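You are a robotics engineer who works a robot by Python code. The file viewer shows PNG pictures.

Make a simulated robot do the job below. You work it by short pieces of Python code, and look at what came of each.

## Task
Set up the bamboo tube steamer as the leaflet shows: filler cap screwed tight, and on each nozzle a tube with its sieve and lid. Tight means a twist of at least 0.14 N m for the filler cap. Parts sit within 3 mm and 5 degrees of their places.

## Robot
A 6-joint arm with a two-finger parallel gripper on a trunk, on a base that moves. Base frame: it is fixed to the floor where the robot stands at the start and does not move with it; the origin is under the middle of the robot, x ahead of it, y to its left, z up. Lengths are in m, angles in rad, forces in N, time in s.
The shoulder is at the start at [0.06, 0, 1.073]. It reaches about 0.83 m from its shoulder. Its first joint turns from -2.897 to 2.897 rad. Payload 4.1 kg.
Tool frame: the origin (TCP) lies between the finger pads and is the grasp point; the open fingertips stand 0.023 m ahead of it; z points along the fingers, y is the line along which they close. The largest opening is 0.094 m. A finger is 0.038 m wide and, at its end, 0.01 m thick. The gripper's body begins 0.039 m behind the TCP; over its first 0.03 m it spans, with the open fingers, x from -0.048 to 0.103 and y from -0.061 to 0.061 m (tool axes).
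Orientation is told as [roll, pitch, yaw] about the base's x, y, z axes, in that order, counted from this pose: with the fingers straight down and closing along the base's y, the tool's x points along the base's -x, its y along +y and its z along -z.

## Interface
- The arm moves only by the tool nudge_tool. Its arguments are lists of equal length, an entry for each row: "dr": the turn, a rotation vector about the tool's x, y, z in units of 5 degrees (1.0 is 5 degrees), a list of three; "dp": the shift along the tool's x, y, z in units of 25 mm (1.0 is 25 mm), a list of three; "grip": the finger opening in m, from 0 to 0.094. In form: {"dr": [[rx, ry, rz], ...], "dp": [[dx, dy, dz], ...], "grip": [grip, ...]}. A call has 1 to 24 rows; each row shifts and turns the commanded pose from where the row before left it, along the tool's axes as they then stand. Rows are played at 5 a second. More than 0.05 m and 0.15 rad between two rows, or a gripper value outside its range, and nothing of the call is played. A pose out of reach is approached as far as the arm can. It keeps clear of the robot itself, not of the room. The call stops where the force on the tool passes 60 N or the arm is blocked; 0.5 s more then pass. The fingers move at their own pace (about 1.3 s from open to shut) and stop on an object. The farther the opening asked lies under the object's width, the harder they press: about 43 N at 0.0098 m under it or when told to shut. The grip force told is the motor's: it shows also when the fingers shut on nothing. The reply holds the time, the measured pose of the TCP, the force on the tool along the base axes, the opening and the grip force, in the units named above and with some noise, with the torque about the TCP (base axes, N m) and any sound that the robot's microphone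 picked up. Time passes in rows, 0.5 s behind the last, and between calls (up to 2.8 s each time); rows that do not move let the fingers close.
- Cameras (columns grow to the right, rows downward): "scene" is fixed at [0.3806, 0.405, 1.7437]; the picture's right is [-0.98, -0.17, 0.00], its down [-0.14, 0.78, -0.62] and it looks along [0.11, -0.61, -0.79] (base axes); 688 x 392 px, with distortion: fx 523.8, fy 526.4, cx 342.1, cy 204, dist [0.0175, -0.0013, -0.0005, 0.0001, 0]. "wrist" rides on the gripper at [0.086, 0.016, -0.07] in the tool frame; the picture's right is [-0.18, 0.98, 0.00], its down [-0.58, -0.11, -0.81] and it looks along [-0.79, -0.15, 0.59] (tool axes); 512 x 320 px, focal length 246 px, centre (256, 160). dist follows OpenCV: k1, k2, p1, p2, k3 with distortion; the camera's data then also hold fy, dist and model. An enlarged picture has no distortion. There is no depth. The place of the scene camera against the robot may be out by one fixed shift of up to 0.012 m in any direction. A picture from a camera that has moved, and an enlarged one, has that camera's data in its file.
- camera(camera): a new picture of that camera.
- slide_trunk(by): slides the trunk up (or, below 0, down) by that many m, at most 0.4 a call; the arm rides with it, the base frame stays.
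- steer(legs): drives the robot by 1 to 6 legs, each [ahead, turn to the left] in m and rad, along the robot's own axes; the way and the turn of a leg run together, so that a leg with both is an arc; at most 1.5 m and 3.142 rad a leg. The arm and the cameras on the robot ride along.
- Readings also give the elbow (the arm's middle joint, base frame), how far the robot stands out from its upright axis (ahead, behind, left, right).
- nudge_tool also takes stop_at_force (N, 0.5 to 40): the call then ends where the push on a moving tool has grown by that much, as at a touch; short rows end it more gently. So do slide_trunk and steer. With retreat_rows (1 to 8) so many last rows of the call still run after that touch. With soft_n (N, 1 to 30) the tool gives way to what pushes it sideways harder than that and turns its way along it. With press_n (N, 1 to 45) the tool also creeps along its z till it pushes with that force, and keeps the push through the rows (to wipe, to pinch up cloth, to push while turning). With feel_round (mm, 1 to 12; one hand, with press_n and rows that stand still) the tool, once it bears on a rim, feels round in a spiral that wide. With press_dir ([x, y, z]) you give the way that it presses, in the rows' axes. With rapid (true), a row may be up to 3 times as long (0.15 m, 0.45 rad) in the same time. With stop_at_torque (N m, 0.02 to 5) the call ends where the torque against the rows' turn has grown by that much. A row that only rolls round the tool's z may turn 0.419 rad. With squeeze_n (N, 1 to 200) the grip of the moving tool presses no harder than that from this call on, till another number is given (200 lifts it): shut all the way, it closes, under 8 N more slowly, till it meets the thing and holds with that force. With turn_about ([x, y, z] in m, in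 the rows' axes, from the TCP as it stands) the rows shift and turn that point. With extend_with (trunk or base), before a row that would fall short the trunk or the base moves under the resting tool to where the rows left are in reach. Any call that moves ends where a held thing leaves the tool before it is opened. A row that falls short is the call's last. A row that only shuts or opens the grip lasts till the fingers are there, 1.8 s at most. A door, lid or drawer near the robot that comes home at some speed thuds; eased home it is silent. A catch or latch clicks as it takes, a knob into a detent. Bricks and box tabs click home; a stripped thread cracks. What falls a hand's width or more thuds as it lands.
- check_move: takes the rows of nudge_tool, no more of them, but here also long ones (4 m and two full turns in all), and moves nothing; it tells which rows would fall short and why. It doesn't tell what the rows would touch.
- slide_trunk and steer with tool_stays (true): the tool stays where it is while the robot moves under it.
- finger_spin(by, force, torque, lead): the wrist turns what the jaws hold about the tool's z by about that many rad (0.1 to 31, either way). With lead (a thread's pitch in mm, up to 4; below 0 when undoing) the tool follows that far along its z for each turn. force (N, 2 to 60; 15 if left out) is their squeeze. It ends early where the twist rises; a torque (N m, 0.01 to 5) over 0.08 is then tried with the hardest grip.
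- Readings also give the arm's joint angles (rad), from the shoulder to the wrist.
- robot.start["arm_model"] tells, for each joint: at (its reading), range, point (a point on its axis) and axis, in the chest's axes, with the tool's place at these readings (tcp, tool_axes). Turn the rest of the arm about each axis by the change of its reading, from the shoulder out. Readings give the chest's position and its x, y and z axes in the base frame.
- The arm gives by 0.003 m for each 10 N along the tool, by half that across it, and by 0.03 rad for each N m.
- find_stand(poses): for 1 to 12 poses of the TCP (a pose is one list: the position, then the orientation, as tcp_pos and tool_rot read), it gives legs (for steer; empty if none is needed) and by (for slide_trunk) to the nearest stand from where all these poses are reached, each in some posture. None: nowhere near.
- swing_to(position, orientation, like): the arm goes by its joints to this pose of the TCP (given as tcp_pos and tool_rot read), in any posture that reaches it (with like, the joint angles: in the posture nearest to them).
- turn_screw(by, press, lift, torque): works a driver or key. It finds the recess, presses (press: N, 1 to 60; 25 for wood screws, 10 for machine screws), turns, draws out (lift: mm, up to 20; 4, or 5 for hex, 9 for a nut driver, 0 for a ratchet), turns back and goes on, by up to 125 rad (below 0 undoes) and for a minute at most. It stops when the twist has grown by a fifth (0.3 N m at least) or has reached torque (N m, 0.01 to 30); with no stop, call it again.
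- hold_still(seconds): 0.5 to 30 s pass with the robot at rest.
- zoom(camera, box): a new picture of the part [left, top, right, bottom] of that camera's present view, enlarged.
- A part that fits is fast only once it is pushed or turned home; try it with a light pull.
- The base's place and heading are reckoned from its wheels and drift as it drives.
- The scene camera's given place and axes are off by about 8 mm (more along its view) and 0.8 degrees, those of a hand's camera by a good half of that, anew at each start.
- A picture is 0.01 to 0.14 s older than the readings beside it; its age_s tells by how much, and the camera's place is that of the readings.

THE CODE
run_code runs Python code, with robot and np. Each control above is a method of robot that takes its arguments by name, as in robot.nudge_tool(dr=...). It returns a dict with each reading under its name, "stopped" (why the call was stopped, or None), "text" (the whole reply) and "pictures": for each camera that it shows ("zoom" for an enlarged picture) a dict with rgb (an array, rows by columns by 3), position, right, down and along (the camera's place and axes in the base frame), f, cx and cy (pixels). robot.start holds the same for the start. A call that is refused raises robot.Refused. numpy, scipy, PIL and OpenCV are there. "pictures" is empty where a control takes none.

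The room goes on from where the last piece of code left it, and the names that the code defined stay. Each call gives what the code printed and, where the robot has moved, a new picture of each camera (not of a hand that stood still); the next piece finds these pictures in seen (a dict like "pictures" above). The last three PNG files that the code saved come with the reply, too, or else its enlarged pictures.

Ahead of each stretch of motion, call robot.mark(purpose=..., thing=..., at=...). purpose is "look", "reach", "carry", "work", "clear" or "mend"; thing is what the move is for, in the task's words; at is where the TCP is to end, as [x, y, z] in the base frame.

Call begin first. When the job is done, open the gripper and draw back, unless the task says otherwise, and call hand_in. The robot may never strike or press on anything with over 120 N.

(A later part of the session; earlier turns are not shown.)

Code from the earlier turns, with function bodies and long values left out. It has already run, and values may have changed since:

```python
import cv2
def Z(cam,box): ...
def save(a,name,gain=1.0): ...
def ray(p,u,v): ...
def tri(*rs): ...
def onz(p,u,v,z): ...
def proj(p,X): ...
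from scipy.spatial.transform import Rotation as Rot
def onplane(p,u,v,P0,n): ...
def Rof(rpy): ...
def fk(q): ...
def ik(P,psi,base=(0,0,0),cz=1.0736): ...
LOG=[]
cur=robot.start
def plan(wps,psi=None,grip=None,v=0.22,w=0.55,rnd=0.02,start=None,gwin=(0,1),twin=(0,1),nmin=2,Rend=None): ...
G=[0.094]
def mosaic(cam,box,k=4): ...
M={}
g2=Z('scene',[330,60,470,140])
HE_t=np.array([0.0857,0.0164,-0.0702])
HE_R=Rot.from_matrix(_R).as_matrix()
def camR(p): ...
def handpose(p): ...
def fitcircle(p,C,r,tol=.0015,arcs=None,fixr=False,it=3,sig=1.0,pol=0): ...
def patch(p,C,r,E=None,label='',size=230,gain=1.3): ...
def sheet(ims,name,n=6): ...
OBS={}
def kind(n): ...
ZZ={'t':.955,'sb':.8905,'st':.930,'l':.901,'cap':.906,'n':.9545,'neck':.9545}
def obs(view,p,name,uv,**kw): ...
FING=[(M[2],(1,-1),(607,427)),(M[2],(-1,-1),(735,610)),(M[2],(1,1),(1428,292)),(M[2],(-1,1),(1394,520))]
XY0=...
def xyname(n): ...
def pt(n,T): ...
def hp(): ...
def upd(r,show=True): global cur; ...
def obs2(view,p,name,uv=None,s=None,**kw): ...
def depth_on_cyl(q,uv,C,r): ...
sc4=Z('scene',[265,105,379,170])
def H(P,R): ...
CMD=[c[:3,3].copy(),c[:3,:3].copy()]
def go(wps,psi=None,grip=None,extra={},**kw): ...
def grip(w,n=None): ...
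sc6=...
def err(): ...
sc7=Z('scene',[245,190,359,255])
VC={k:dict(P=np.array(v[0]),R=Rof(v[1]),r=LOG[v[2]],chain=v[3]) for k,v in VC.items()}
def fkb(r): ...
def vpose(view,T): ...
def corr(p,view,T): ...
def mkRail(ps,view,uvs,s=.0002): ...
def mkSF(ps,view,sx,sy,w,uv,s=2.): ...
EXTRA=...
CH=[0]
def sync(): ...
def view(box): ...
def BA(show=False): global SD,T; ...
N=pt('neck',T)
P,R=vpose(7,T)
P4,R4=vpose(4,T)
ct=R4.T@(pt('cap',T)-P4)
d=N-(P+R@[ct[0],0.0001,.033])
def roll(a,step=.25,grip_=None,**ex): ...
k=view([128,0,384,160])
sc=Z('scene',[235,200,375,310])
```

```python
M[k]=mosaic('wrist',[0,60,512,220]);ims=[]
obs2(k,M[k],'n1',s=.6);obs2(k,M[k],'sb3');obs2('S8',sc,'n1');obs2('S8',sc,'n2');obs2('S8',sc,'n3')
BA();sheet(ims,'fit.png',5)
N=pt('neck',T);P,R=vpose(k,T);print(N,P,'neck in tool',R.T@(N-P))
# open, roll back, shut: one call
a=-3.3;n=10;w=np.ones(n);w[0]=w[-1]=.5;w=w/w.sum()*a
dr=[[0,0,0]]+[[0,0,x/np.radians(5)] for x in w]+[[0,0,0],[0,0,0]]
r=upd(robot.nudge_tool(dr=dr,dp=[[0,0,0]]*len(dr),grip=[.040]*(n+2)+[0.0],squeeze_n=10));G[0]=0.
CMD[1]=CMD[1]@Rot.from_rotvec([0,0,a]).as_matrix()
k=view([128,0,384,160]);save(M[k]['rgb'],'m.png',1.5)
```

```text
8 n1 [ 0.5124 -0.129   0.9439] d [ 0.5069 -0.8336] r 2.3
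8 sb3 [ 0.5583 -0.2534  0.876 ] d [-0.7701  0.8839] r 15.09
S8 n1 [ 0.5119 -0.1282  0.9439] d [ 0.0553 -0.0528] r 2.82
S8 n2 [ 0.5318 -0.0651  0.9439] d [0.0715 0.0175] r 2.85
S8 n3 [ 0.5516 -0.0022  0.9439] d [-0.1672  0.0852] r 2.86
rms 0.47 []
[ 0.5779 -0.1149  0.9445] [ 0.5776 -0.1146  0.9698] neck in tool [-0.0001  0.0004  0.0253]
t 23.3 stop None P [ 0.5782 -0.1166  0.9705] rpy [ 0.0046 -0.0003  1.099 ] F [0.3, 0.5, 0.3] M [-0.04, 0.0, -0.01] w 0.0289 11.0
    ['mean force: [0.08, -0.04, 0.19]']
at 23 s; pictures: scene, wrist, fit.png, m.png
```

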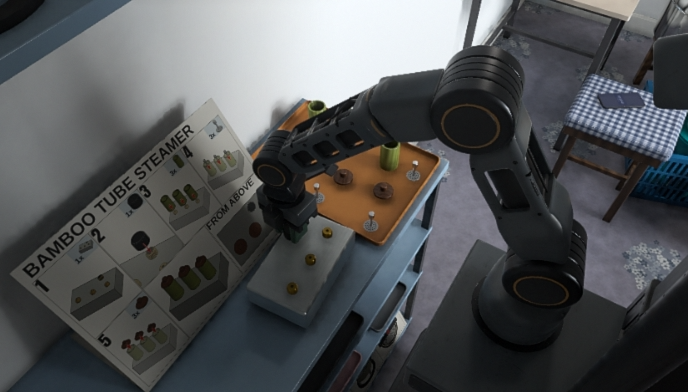

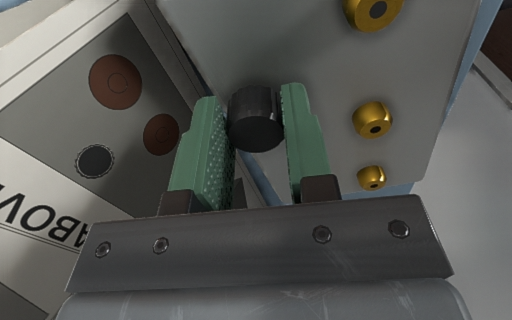

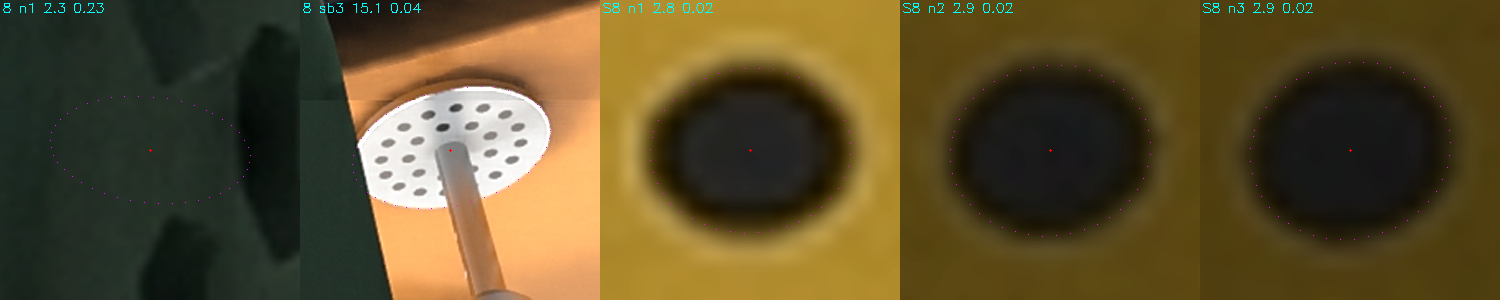

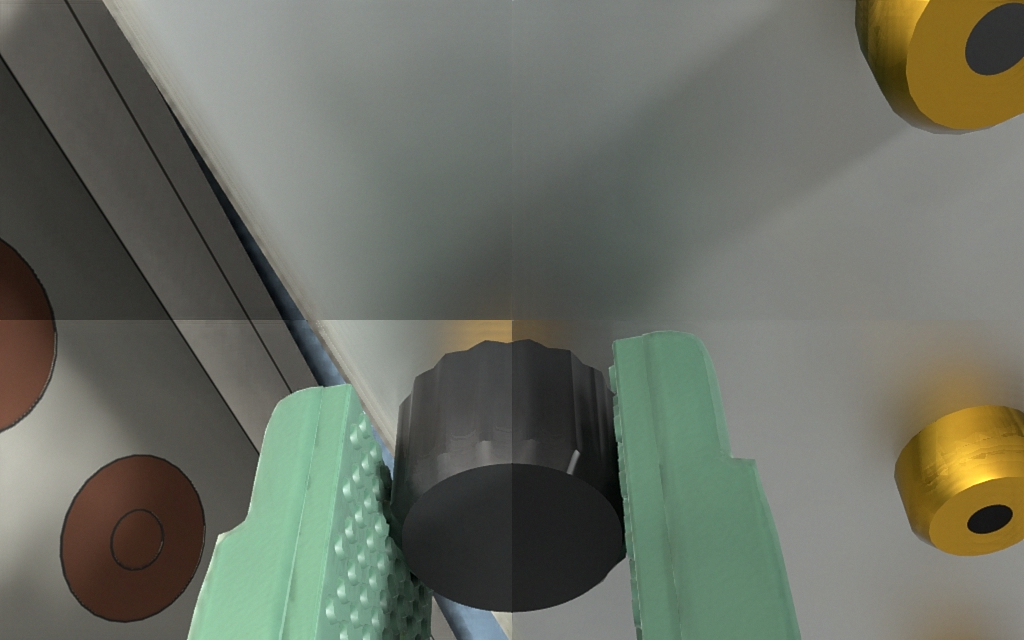

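```python
del OBS[8,'n1'];ims=[]
obs2(8,M[8],'n2',s=.6)
M[k]=mosaic('wrist',[320,0,448,240])
for n in ['n1','n2','n3']: obs2(k,M[k],n,s=.6,tol=.002)
BA();sheet(ims,'fit.png',4)
robot.mark(purpose='work',thing='filler cap',at=[N[0],N[1],0.967])
roll(3.3,step=.16,press_n=3,stop_at_torque=.1)
print(CMD[0],cur['joint angles'])
k=view([128,0,384,160]);save(M[k]['rgb'],'m.png',1.5)
sc=Z('scene',[235,200,375,310]);save(sc['rgb'],'s.png',1.4)
```

```text
8 n2 [ 0.5319 -0.0645  0.9438] d [0.5689 0.8177] r 2.95
9 n1 [ 0.5115 -0.1291  0.9438] d [-0.1246 -0.5231] r 3.03
9 n2 [ 0.5319 -0.0651  0.9438] d [0.4941 0.2598] r 2.98
9 n3 [ 0.5522 -0.001   0.9438] d [0.7772 1.2693] r 2.94
rms 0.51 [(('pose', 9), -2.6)]
t 28.1 stop None P [ 0.5784 -0.113   0.9689] rpy [-0.005   0.0014 -2.1997] F [-0.3, 0.3, 2.7] M [0.02, 0.02, 0.05] w 0.0289 11.6
[ 0.5783 -0.1136  0.9683] [-0.222, 0.408, 0.0, 1.901, 0.002, 0.836, 2.03]
at 28 s; pictures: scene, wrist, fit.png, m.png, s.png
```

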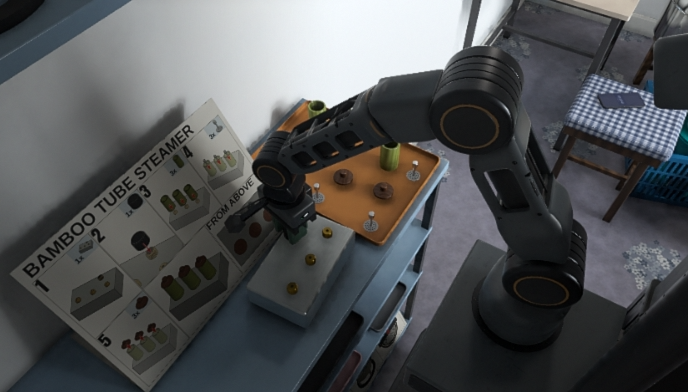

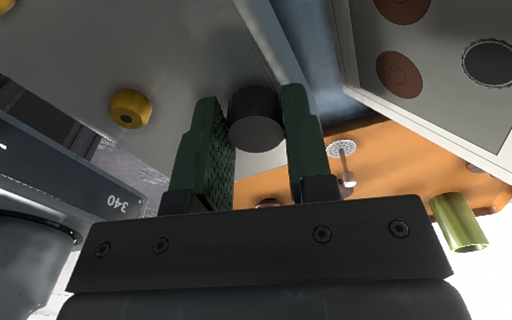

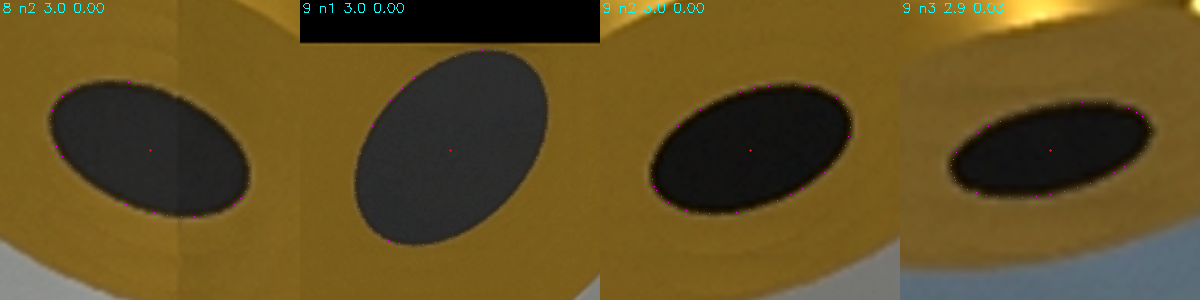

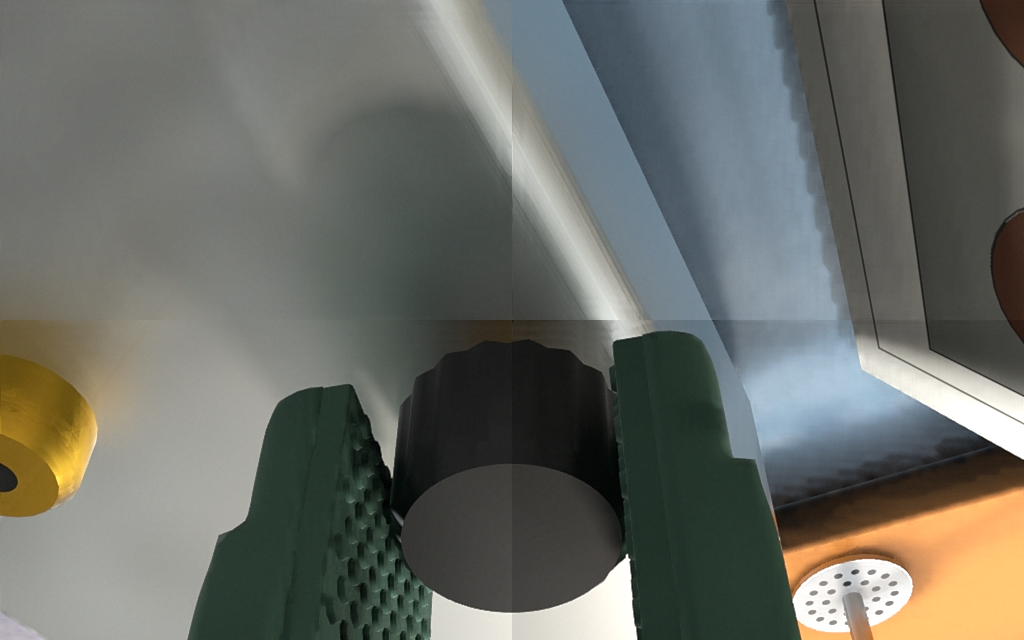

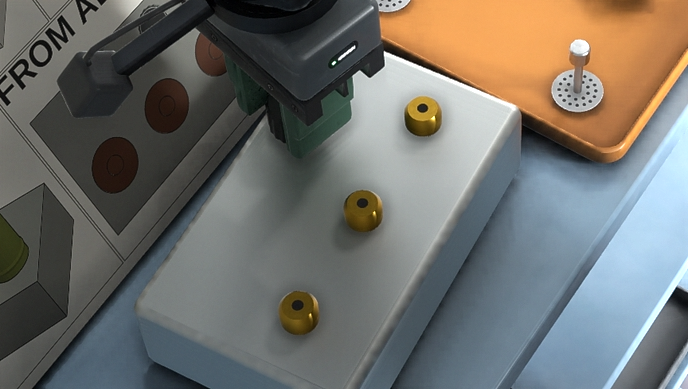

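```python
def regrip(a=-3.3,sq=10):
    n=10;w=np.ones(n);w[0]=w[-1]=.5;w=w/w.sum()*a
    dr=[[0,0,0]]+[[0,0,x/np.radians(5)] for x in w]+[[0,0,0],[0,0,0]]
    upd(robot.nudge_tool(dr=dr,dp=[[0,0,0]]*len(dr),grip=[.040]*(n+2)+[0.0],squeeze_n=sq));G[0]=0.
    CMD[1]=CMD[1]@Rot.from_rotvec([0,0,a]).as_matrix()
regrip(sq=14)
ka=view([192,60,320,160])
roll(3.3,step=.13,press_n=3,stop_at_torque=.1)
print(CMD[0],cur['joint angles'])
k=view([192,60,320,160]);save(np.hstack([M[ka]['rgb'],M[k]['rgb']]),'m.png',1.8)
sc=Z('scene',[235,200,375,310]);save(sc['rgb'],'s.png',1.4)
```

```text
t 32.5 stop None P [ 0.5788 -0.1143  0.967 ] rpy [0.0022 0.0048 1.104 ] F [-1.3, 0.3, 0.0] M [-0.03, 0.0, 0.03] w 0.0289 12.1
    ['mean force: [-0.08, 0.24, -0.02]']
Traceback (most recent call last):
  File "code29", line 8, in <module>
    roll(3.3,step=.13,press_n=3,stop_at_torque=.1)
    ~~~~^^^^^^^^^^^^^^^^^^^^^^^^^^^^^^^^^^^^^^^^^^
  File "code26", line 4, in roll
    r=robot.nudge_tool(dr=[[0,0,x/np.radians(5)] for x in w],dp=[[0,0,0]]*n,grip=[G[0]]*n,**ex)
Refused: dr must be a list of 1 to 24 entries
at 33 s; pictures: scene, wrist, 164_zoom.png, 165_zoom.png
```

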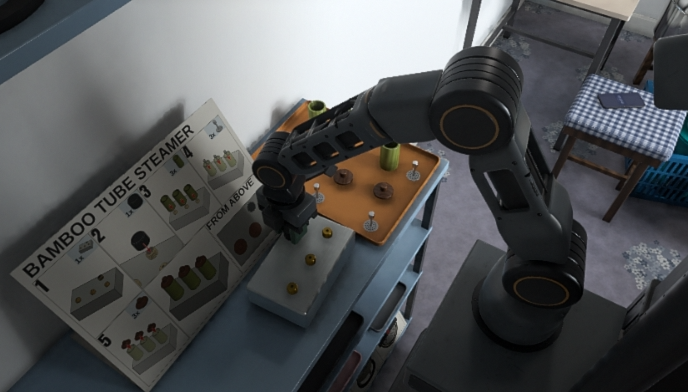

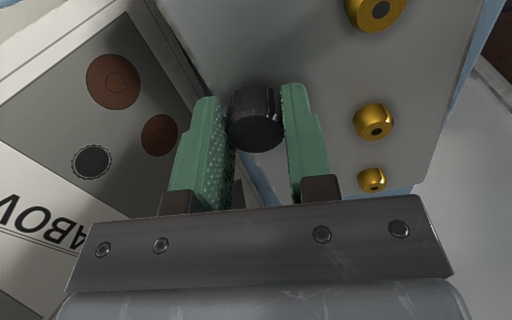

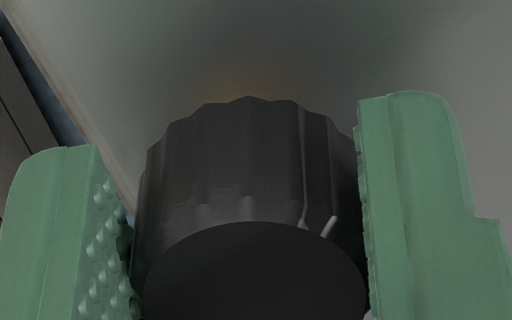

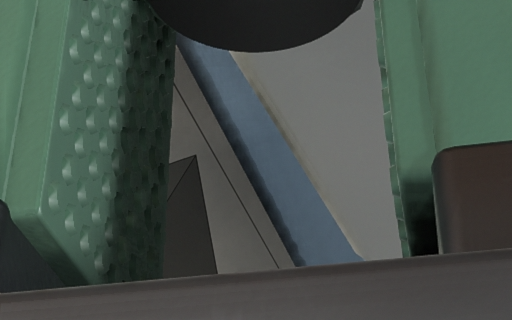

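```python
roll(3.2,step=.14,press_n=3,stop_at_torque=.1)
print(CMD[0],cur['joint angles'])
k=view([192,60,320,160]);save(np.hstack([M[ka]['rgb'],M[k]['rgb']]),'m.png',1.8)
sc=Z('scene',[235,200,375,310]);save(sc['rgb'],'s.png',1.4)
```

```text
t 37.7 stop None P [ 0.5787 -0.1142  0.9658] rpy [ 0.0005  0.0054 -2.0984] F [-0.2, -0.2, 3.2] M [0.01, -0.01, 0.03] w 0.0289 12.0
[ 0.5773 -0.1146  0.966 ] [-0.218, 0.407, 0.0, 1.909, 0.003, 0.824, 1.923]
at 38 s; pictures: scene, wrist, m.png, s.png
```

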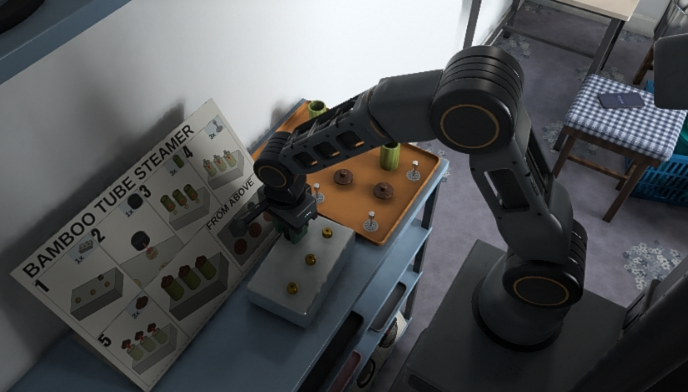

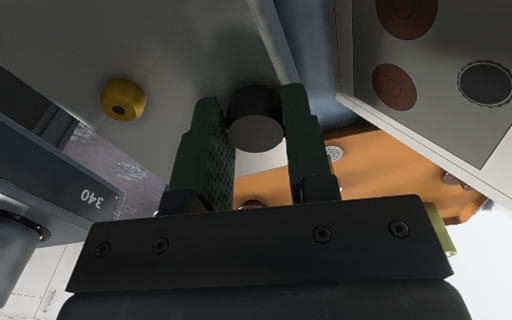

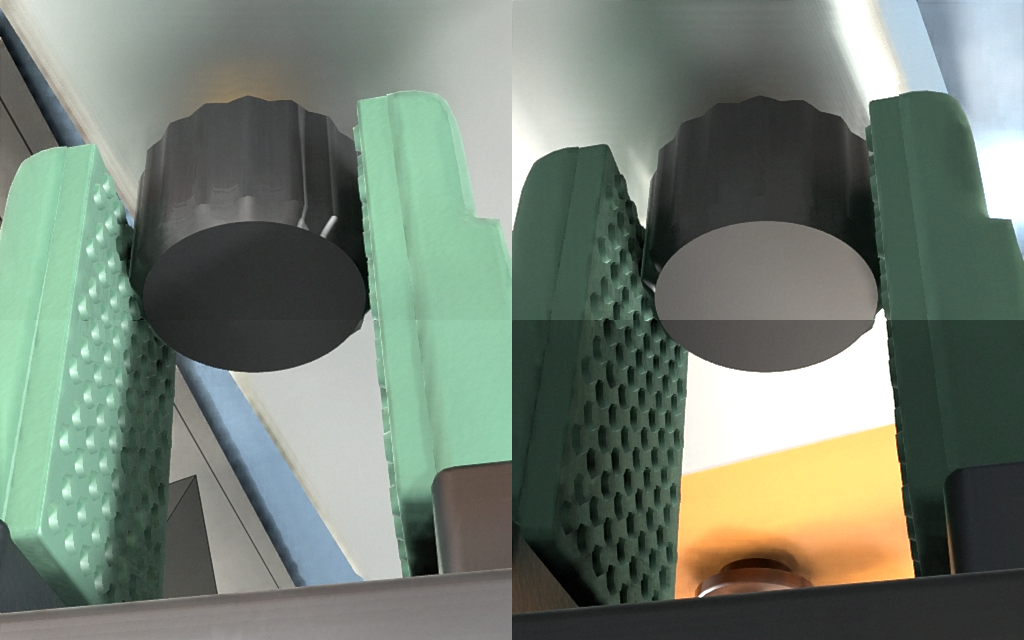

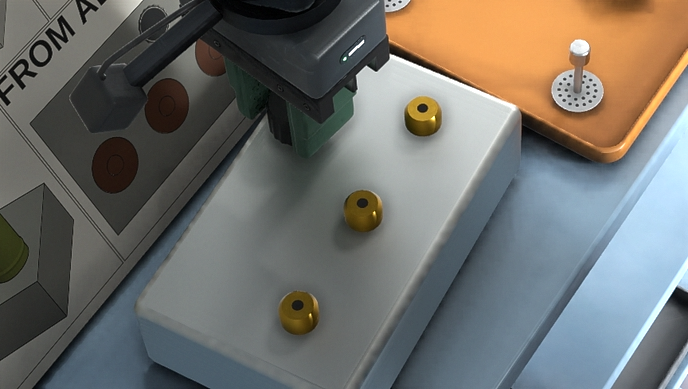

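```python
regrip(a=-3.0,sq=16)
ka=view([192,60,320,160])
roll(3.0,step=.135,press_n=3,stop_at_torque=.1)
print(CMD[0],cur['joint angles'])
k=view([192,60,320,160]);save(np.hstack([M[ka]['rgb'],M[k]['rgb']]),'m.png',1.8)
sc=Z('scene',[235,200,375,310]);save(sc['rgb'],'s.png',1.4)
```

```text
t 42.5 stop None P [ 0.5774 -0.1144  0.9655] rpy [0.0037 0.003  0.9001] F [0.5, 0.1, 0.5] M [-0.01, -0.03, -0.01] w 0.0286 13.1
    ['mean force: [-0.11, -0.14, 0.05]']
t 47.6 stop None P [ 0.5794 -0.1125  0.9644] rpy [ 0.0022  0.0011 -2.093 ] F [2.5, 0.7, 2.6] M [0.01, 0.04, 0.01] w 0.0286 13.0
[ 0.5785 -0.1137  0.9644] [-0.222, 0.41, 0.0, 1.909, 0.0, 0.819, 1.923]
at 48 s; pictures: scene, wrist, m.png, s.png
```

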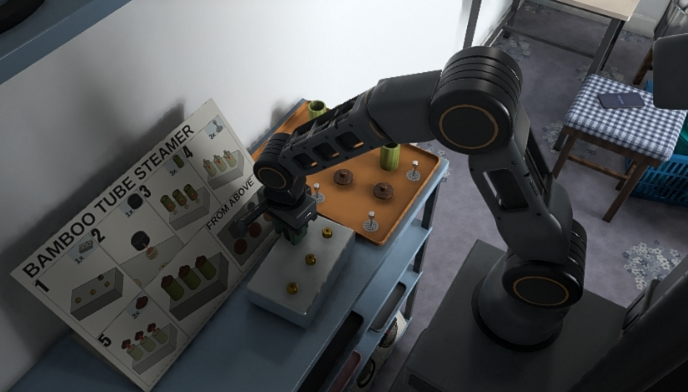

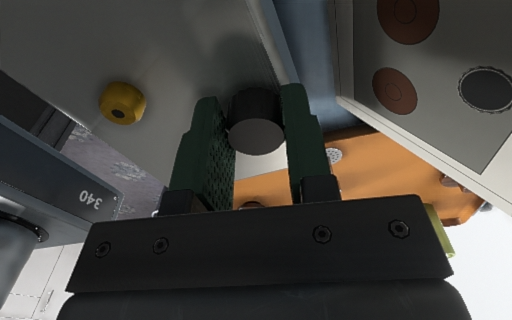

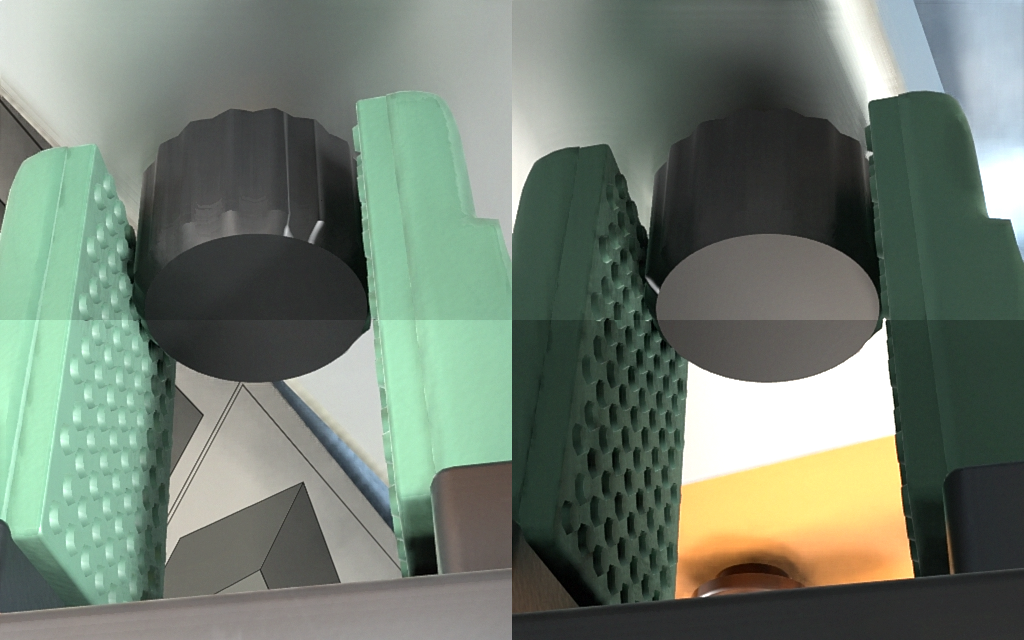

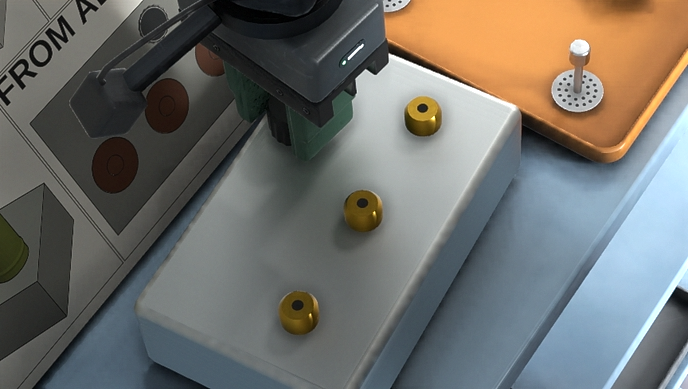

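```python
M[k]=mosaic('wrist',[64,60,448,220]);ims=[]
obs2(k,M[k],'n2',s=.6,tol=.002);obs2(10,M[10],'n2',s=1,tol=.002)
BA()
N=pt('neck',T)
for v in range(8,k+1):
    P,R=vpose(v,T);q=corr(M[v],v,T)
    C,r,e,E=fitcircle(q,P+R@[0,0,.012],.0135,tol=.002)
    X=q['position']+(C-q['position'])*.01345/r
    Y=tri((q['position'],(C-q['position'])/np.linalg.norm(C-q['position'])),(N,np.array([0,0,1.])))
    print(v,'P',P,'by size',X,'on axis',Y[0],round(r*1e3,2),round(e*1e3,2))
sheet(ims,'fit.png',2)
```

```text
14 n2 [ 0.533  -0.0634  0.9438] d [1.4145 1.8508] r 2.96
10 n2 [ 0.5307 -0.064   0.9438] d [-0.8699  1.2959] r 2.95
rms 0.61 [(('pose', 12), 3.3)]
8 P [ 0.5776 -0.1145  0.9699] by size [ 0.5784 -0.114   0.9576] on axis [ 0.5779 -0.1144  0.957 ] 13.4 0.03
numpy/_core/fromnumeric.py:3860: RuntimeWarning: Mean of empty slice.
  return _methods._mean(a, axis=axis, dtype=dtype,
numpy/_core/_methods.py:144: RuntimeWarning: invalid value encountered in scalar divide
  ret = ret.dtype.type(ret / rcount)
9 P [ 0.5779 -0.1153  0.9694] by size [ 0.5776 -0.1155  0.9577] on axis [ 0.5781 -0.1146  0.9568] 13.5 nan
10 P [ 0.5784 -0.1138  0.9681] by size [ 0.5787 -0.1138  0.9568] on axis [ 0.578  -0.1144  0.9559] 13.57 0.03
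11 P [ 0.5784 -0.1138  0.9676] by size [ 0.5777 -0.1146  0.9568] on axis [ 0.5779 -0.1144  0.9565] 13.66 0.05
12 P [ 0.5777 -0.1145  0.9659] by size [ 0.5785 -0.1137  0.9552] on axis [ 0.5779 -0.1144  0.9544] 13.67 0.03
13 P [ 0.5779 -0.1145  0.9654] by size [ 0.5718 -0.12    0.9618] on axis [ 0.578  -0.1145  0.9544] 14.99 0.24
14 P [ 0.5784 -0.1139  0.9646] by size [ 0.5788 -0.1138  0.955 ] on axis [ 0.578  -0.1145  0.9541] 13.85 0.03
at 48 s; pictures: fit.png
```

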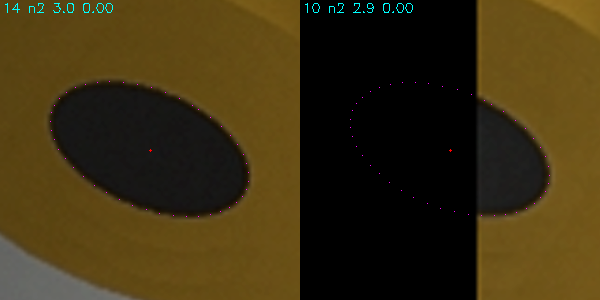

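```python
def regrip(a=-3.3,sq=16,d=np.zeros(3)):
    n=10;w=np.ones(n);w[0]=w[-1]=.5;w=w/w.sum()
    dr=[[0,0,0]];dp=[[0,0,0]];R=CMD[1]
    for x in w:
        dp.append((R.T@d*x/.025).tolist());dr.append([0,0,x*a/np.radians(5)]);R=R@Rot.from_rotvec([0,0,x*a]).as_matrix()
    dr+=[[0,0,0]]*2;dp+=[[0,0,0]]*2
    upd(robot.nudge_tool(dr=dr,dp=dp,grip=[.040]*(n+2)+[0.0],squeeze_n=sq));G[0]=0.
    CMD[1]=R;CMD[0]=CMD[0]+d
regrip(a=-3.3,sq=18,d=np.array([-.0007,-.0006,0]))
ka=view([192,60,320,160])
roll(3.3,step=.145,press_n=3,stop_at_torque=.1)
print(CMD[0],cur['joint angles'])
k=view([192,60,320,160]);save(np.hstack([M[ka]['rgb'],M[k]['rgb']]),'m.png',1.8)
sc=Z('scene',[235,200,375,310]);save(sc['rgb'],'s.png',1.4)
```

```text
t 52.0 stop None P [ 0.579  -0.1164  0.9636] rpy [-0.0021 -0.0003  1.2036] F [3.1, 0.1, -0.3] M [-0.03, -0.01, 0.02] w 0.0287 14.2
    ['mean force: [0.92, -0.02, -0.04]']
t 57.2 stop None P [ 0.5791 -0.1131  0.961 ] rpy [ 0.0025  0.0042 -2.0943] F [4.9, 5.2, 1.7] M [0.17, 0.08, 0.06] w 0.0287 14.7
[ 0.5787 -0.1132  0.9615] [-0.222, 0.415, 0.0, 1.911, 0.003, 0.812, 1.923]
at 57 s; pictures: scene, wrist, m.png, s.png
```

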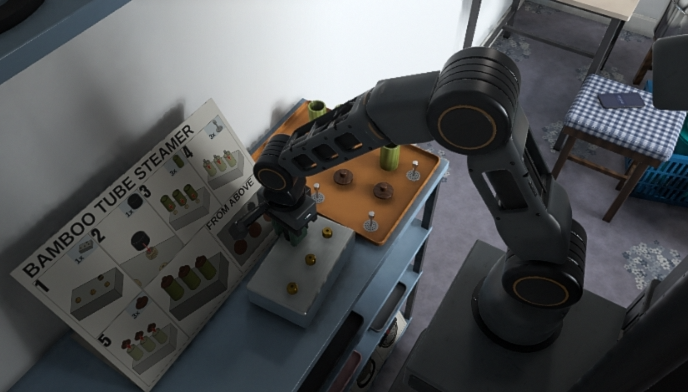

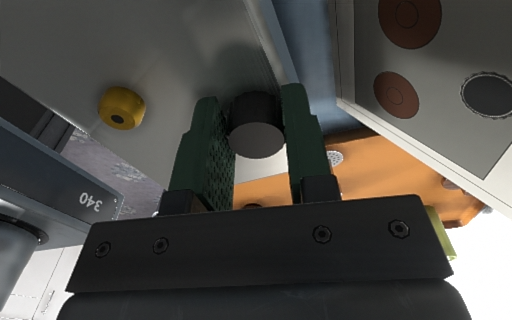

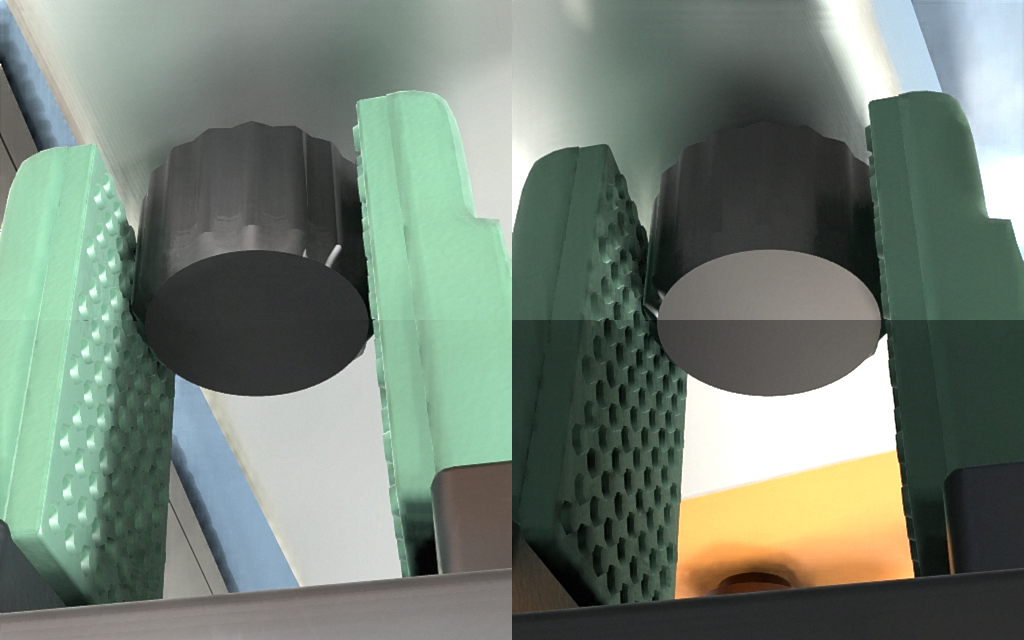

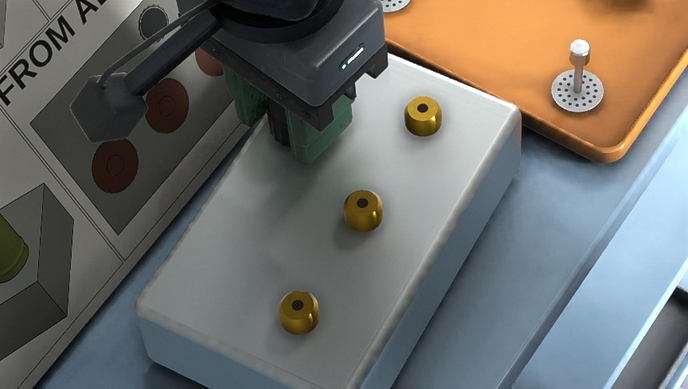

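```python
regrip(a=-2.9,sq=22,d=np.array([.0008,.0006,.0008]))
ka=view([192,60,320,160])
roll(2.9,step=.127,press_n=3,stop_at_torque=.1)
print(CMD[0],cur['joint angles'])
k=view([192,60,320,160]);save(np.hstack([M[ka]['rgb'],M[k]['rgb']]),'m.png',1.8)
sc=Z('scene',[235,200,375,310]);save(sc['rgb'],'s.png',1.4)
```

```text
t 61.8 stop None P [ 0.5779 -0.1158  0.9609] rpy [0.0055 0.0009 0.8036] F [-0.6, 0.1, 0.3] M [-0.01, 0.0, -0.03] w 0.0287 20.4
    ['mean force: [-0.32, 0.12, 0.01]']
t 67.0 stop None P [ 0.5787 -0.1138  0.9603] rpy [ 0.0016 -0.001  -2.0951] F [0.5, -0.3, 3.5] M [0.0, 0.0, 0.03] w 0.0287 20.6
[ 0.578 -0.114  0.96 ] [-0.222, 0.421, 0.0, 1.911, 0.0, 0.808, 1.925]
at 67 s; pictures: scene, wrist, m.png, s.png
```

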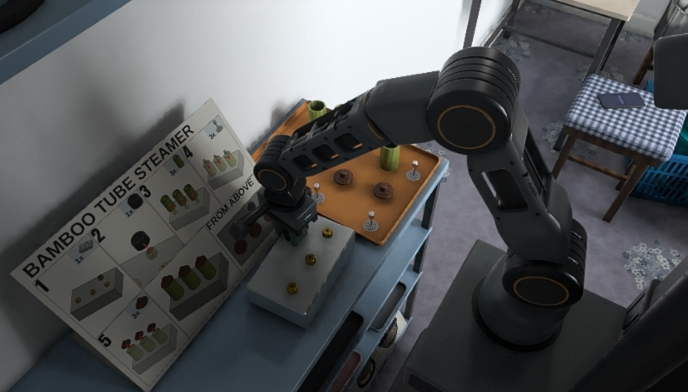

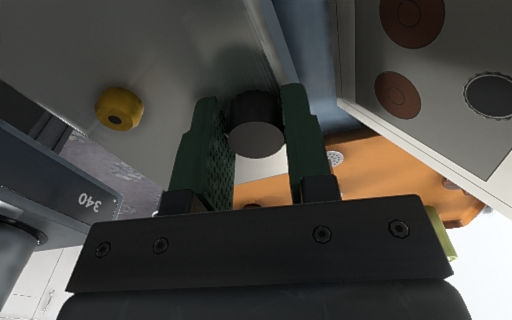

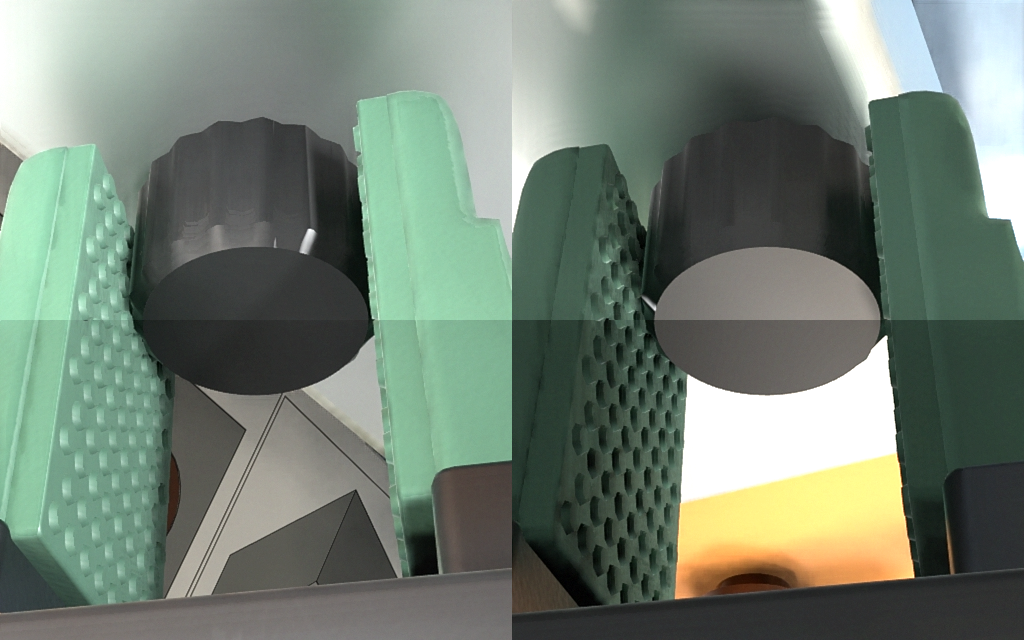

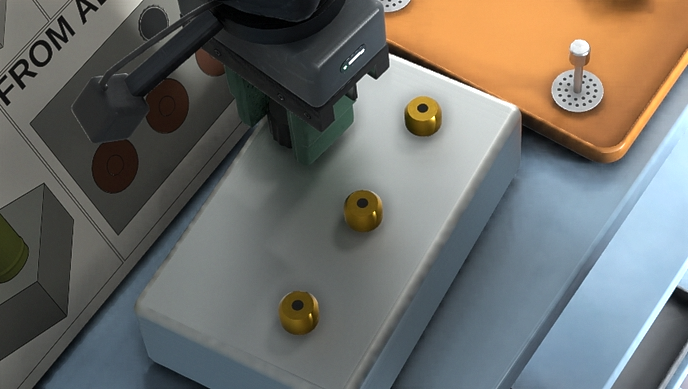

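```python
M[k]=mosaic('wrist',[64,60,448,220]);ims=[]
obs2(k,M[k],'n2',s=.6,tol=.002)
for v in (15,16): VC[v]['s']=.002
BA()
N=pt('neck',T)
for v in [8,10,11,12,13,14,15,16,17,18]:
    P,R=vpose(v,T);q=corr(M[v],v,T)
    C,r,e,E=fitcircle(q,P+R@[0,0,.012 if v<13 else .011 if v<15 else .009],.0135,tol=.001)
    X=q['position']+(C-q['position'])*.01355/r
    Y=tri((q['position'],(C-q['position'])/np.linalg.norm(C-q['position'])),(N,np.array([0,0,1.])))
    print(v,'P',P,'by size',X,'on axis',Y[0],round(r*1e3,2),round(e*1e3,2))
q=corr(M[6],6,T);print('neck bottom',depth_on_cyl(q,(527,156),N,.0108),'nozzle bottom',depth_on_cyl(q,(1250,139),pt('n3',T),.0102))
q=corr(M[17],17,T);print('cap bottom',depth_on_cyl(q,(262,117),N,.0151))
save(cv2.resize(Z('scene',[270,215,330,255])['rgb'],None,fx=1.5,fy=1.5),'s.png',2)
```

```text
18 n2 [ 0.5319 -0.0647  0.9437] d [0.3327 0.2206] r 2.97
rms 0.65 [(('pose', 12), 3.2), (('pose', 16), -2.6)]
8 P [ 0.5776 -0.1145  0.9699] by size [ 0.5779 -0.1144  0.957 ] on axis [ 0.5779 -0.1144  0.957 ] 13.4 0.03
10 P [ 0.5784 -0.1138  0.9681] by size [ 0.5782 -0.1142  0.9562] on axis [ 0.578  -0.1144  0.9559] 13.57 0.03
11 P [ 0.5784 -0.1138  0.9676] by size [ 0.5781 -0.114   0.9562] on axis [ 0.5779 -0.1144  0.9566] 13.65 0.04
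12 P [ 0.5777 -0.1145  0.9659] by size [ 0.5781 -0.1141  0.9547] on axis [ 0.5779 -0.1144  0.9544] 13.67 0.03
13 P [ 0.5779 -0.1144  0.9654] by size [ 0.5781 -0.1138  0.955 ] on axis [ 0.5778 -0.1143  0.9555] 13.65 0.04
14 P [ 0.5784 -0.1138  0.9646] by size [ 0.5783 -0.1143  0.9544] on axis [ 0.578  -0.1145  0.9541] 13.68 0.03
15 P [ 0.5779 -0.1157  0.963 ] by size [ 0.5744 -0.1214  0.9603] on axis [ 0.5782 -0.1146  0.9535] 14.73 0.14
16 P [ 0.5787 -0.1133  0.9615] by size [ 0.5782 -0.1144  0.9529] on axis [ 0.578  -0.1145  0.9528] 13.63 0.04
17 P [ 0.5778 -0.1151  0.9608] by size [ 0.5778 -0.1148  0.9529] on axis [ 0.578  -0.1145  0.9525] 13.74 0.05
18 P [ 0.578  -0.114   0.9601] by size [ 0.5782 -0.1142  0.9523] on axis [ 0.578  -0.1144  0.952 ] 13.76 0.02
neck bottom [ 0.5673 -0.1165  0.933 ] nozzle bottom [ 0.5428 -0.0072  0.9313]
cap bottom [ 0.5652 -0.1225  0.9319]
at 67 s; pictures: s.png
```

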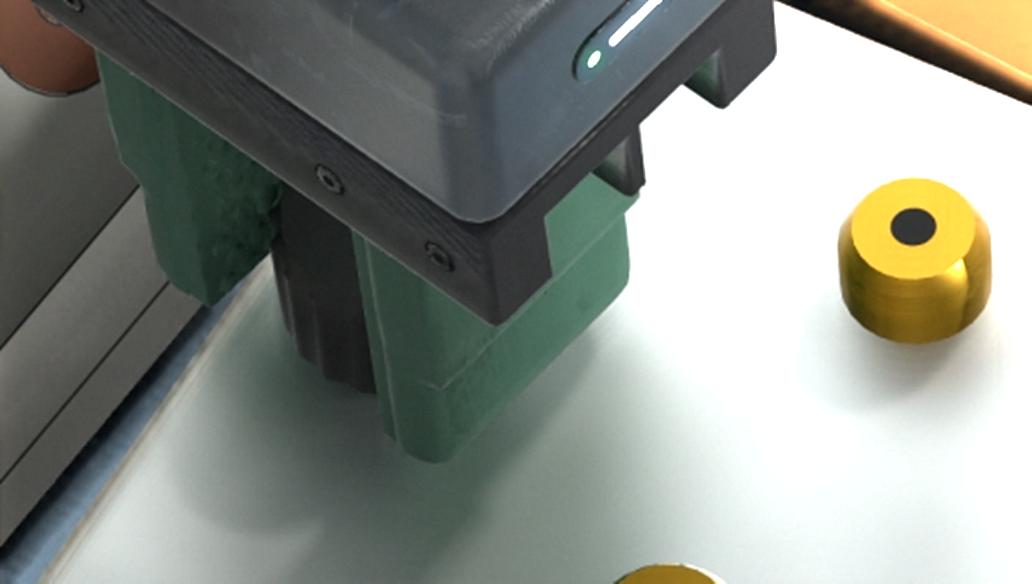

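```python
regrip(a=-2.3,sq=25,d=np.array([0,0.0003,.001]))
ka=view([192,60,320,160])
roll(1.7,step=.075,press_n=4,stop_at_torque=.13)
print(CMD[0],cur['joint angles'])
k=view([192,60,320,160]);save(np.hstack([M[ka]['rgb'],M[k]['rgb']]),'m.png',1.8)
sc=Z('scene',[235,200,375,310]);save(sc['rgb'],'s.png',1.4)
```

```text
t 71.0 stop None P [ 0.5767 -0.1146  0.9609] rpy [0.0001 0.0039 0.2083] F [-0.5, -0.5, -0.7] M [0.03, 0.04, 0.0] w 0.0289 24.6
    ['mean force: [-0.26, 0.5, 0.08]']
t 72.7 stop stopped in row 5: the torque grew by the amount asked; the commanded pose is now the measured one P [ 0.578  -0.1144  0.9607] rpy [-0.0003  0.0017 -0.0626] F [0.9, 2.5, 0.9] M [-0.15, 0.06, -0.12] w 0.029 24.2
    ['stopped in row 5: the torque grew by the amount asked; the commanded pose is now the measured one']
[ 0.5775 -0.1146  0.9605] [-0.22, 0.419, 0.0, 1.911, 0.0, 0.812, -0.106]
at 73 s; pictures: scene, wrist, m.png, s.png
```

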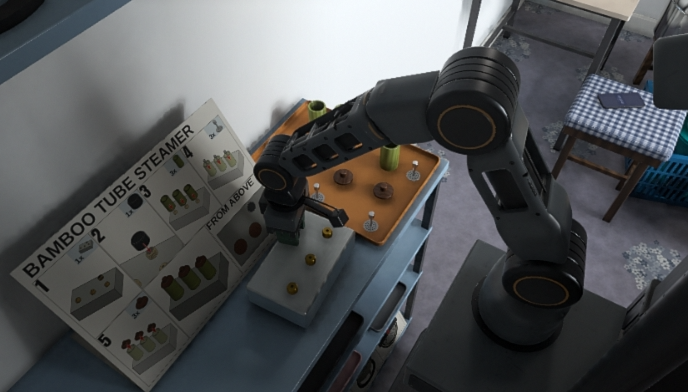

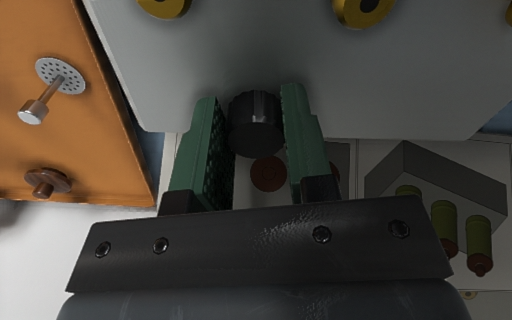

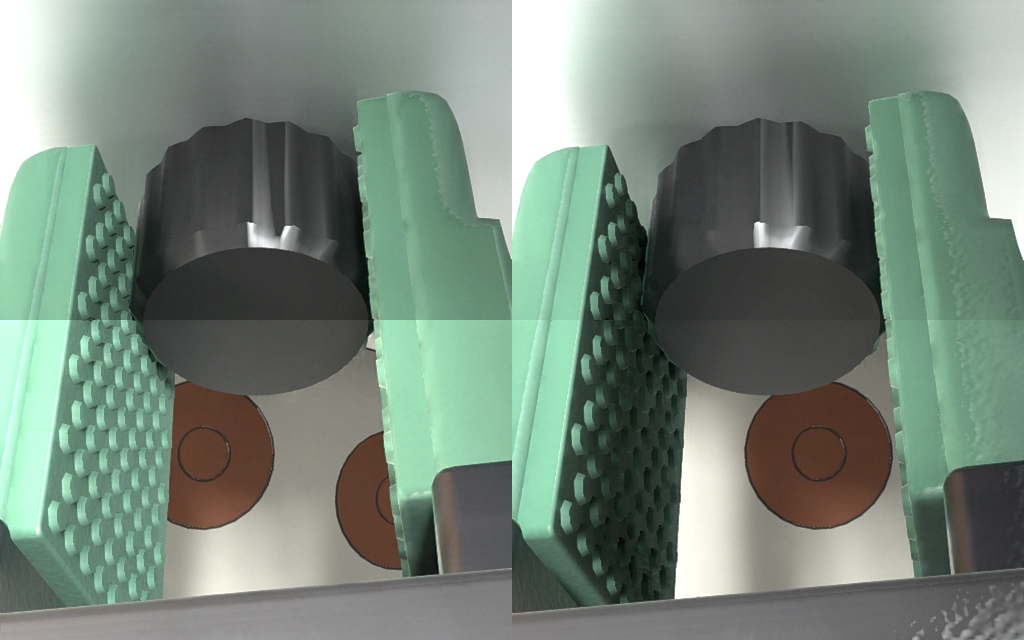

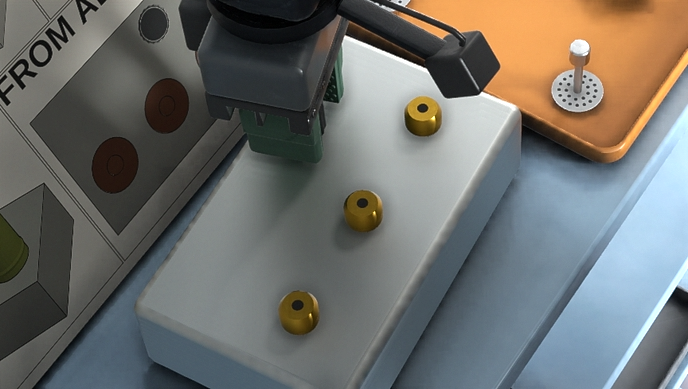

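```python
for i in range(8):
    r=roll(.025,step=.02)
    if r['moment'][2]>.21: break
k=view([192,60,320,160]);save(np.hstack([M[ka]['rgb'],M[k]['rgb']]),'m.png',1.8)
sc=Z('scene',[235,200,375,310]);save(sc['rgb'],'s.png',1.4)
```

```text
t 73.4 stop None P [ 0.5773 -0.1147  0.9591] rpy [-0.0023  0.002  -0.0789] F [-0.9, 2.3, -0.8] M [0.05, -0.01, 0.15] w 0.029 24.5
t 74.1 stop None P [ 0.5785 -0.1144  0.9594] rpy [-0.0012  0.0041 -0.0998] F [0.2, 0.9, 0.1] M [-0.19, -0.01, 0.15] w 0.029 24.3
t 74.8 stop None P [ 0.5779 -0.1145  0.9603] rpy [-0.0023  0.0034 -0.1233] F [-0.3, 0.4, 0.9] M [0.04, -0.02, 0.16] w 0.029 24.5
t 75.6 stop None P [ 0.5779 -0.1137  0.9609] rpy [-0.0016  0.0037 -0.1528] F [0.7, 0.2, -0.1] M [0.0, -0.02, 0.19] w 0.029 25.0
t 76.3 stop None P [ 0.5786 -0.1152  0.9598] rpy [-0.0014  0.0033 -0.1752] F [-0.4, -1.5, 0.4] M [-0.02, -0.04, 0.21] w 0.029 24.9
t 77.0 stop None P [ 0.579  -0.1142  0.9608] rpy [-0.002   0.0038 -0.1983] F [0.2, -1.0, 0.7] M [-0.01, -0.01, 0.23] w 0.029 24.2
at 77 s; pictures: scene, wrist, m.png, s.png
```

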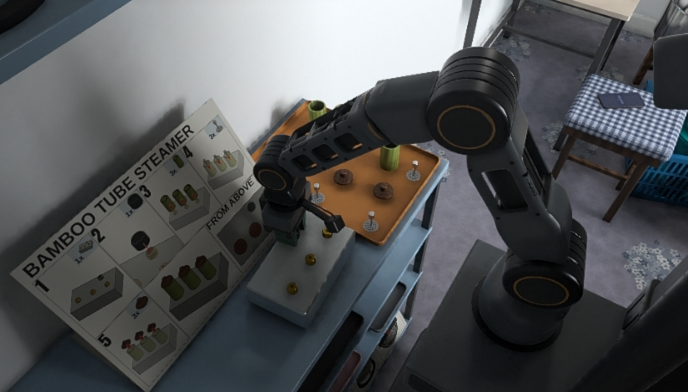

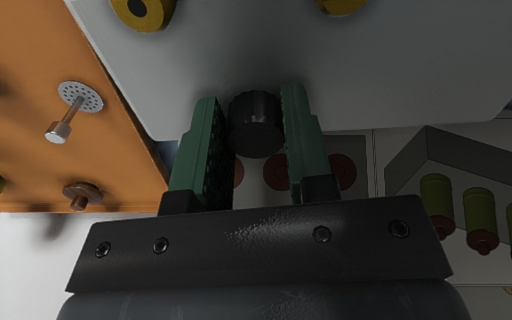

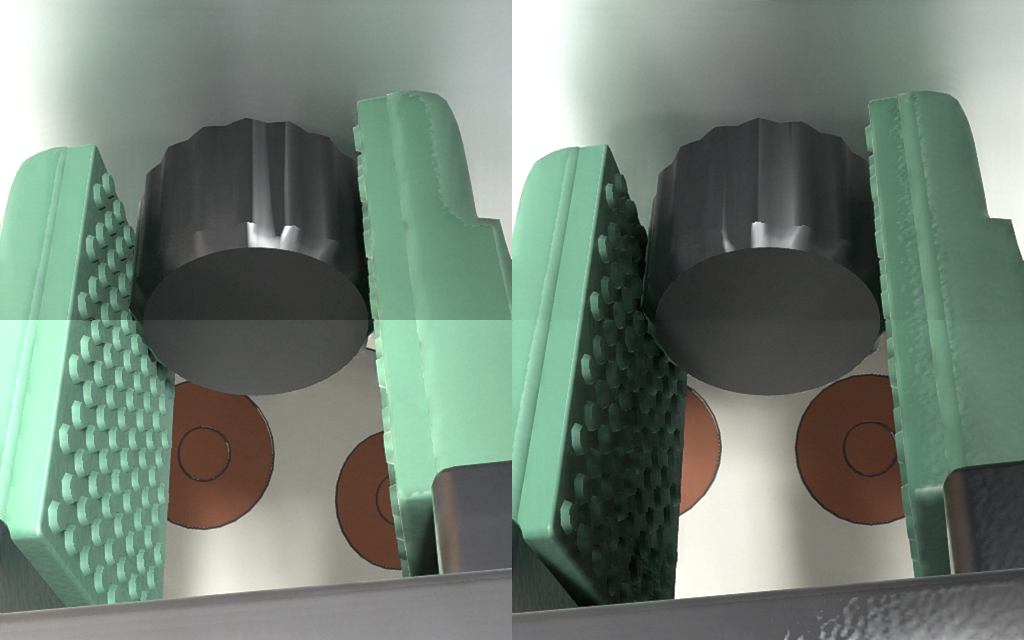

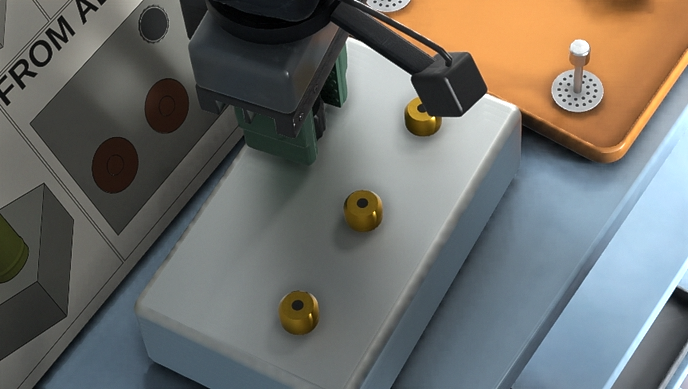

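```python
M[k]=mosaic('wrist',[0,0,256,240]);ims=[]
obs2(k,M[k],'n1',s=.6,tol=.002);obs2(k,M[k],'sb3');obs2(k,M[k],'st3');obs2(k,M[k],'lC')
BA()
def off(): return T.get(('c',CH[0]),np.zeros(3))
PSI=-.307
A=pt('tA',T)
robot.mark(purpose='clear',thing='filler cap',at=[CMD[0][0],CMD[0][1],1.0])
grip(.058)
robot.mark(purpose='reach',thing='tube',at=list(A))
c0=CMD[0].copy()
go([c0+[0,0,.045],[.47,-.30,1.015],A+[0,0,.048]-off()],PSI,v=.2,rnd=.015)
k=view([128,0,384,160]);obs2(k,M[k],'tA',tol=.002);BA()
save(M[k]['rgb'],'m.png',1.3);sheet(ims,'fit.png',5)
```

```text
21 n1 [ 0.5133 -0.1284  0.9437] d [ 1.7578 -0.2841] r 3.0
21 sb3 [ 0.56   -0.2546  0.8762] d [ 1.4763 -0.9537] r 15.18
21 st3 [ 0.56   -0.2546  0.9181] d [ 1.532  -0.9512] r 6.03
21 lC [ 0.6628 -0.3774  0.8858] d [ 1.9158 -1.1982] r 22.21
rms 0.66 [(('pose', 12), 3.2), (('pose', 16), -2.6)]
t 78.0 stop None P [ 0.5778 -0.1151  0.9612] rpy [-0.0012  0.0042 -0.2067] F [0.5, -0.1, 1.1] M [0.04, 0.01, 0.01] w 0.0576 0.1
    ['mean force: [-0.01, -0.06, 0.07]']
t 80.9 stop None P [ 0.4204 -0.3744  0.9919] rpy [ 0.0007  0.0014 -0.3015] F [0.3, 0.5, -0.1] M [0.0, -0.04, 0.0] w 0.0576 0.0
22 tA [ 0.4193 -0.3744  0.944 ] d [1.0699 0.0555] r 19.96
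rms 0.67 [(('pose', 12), 3.2), (('pose', 16), -2.6)]
at 81 s; pictures: scene, wrist, m.png, fit.png
```

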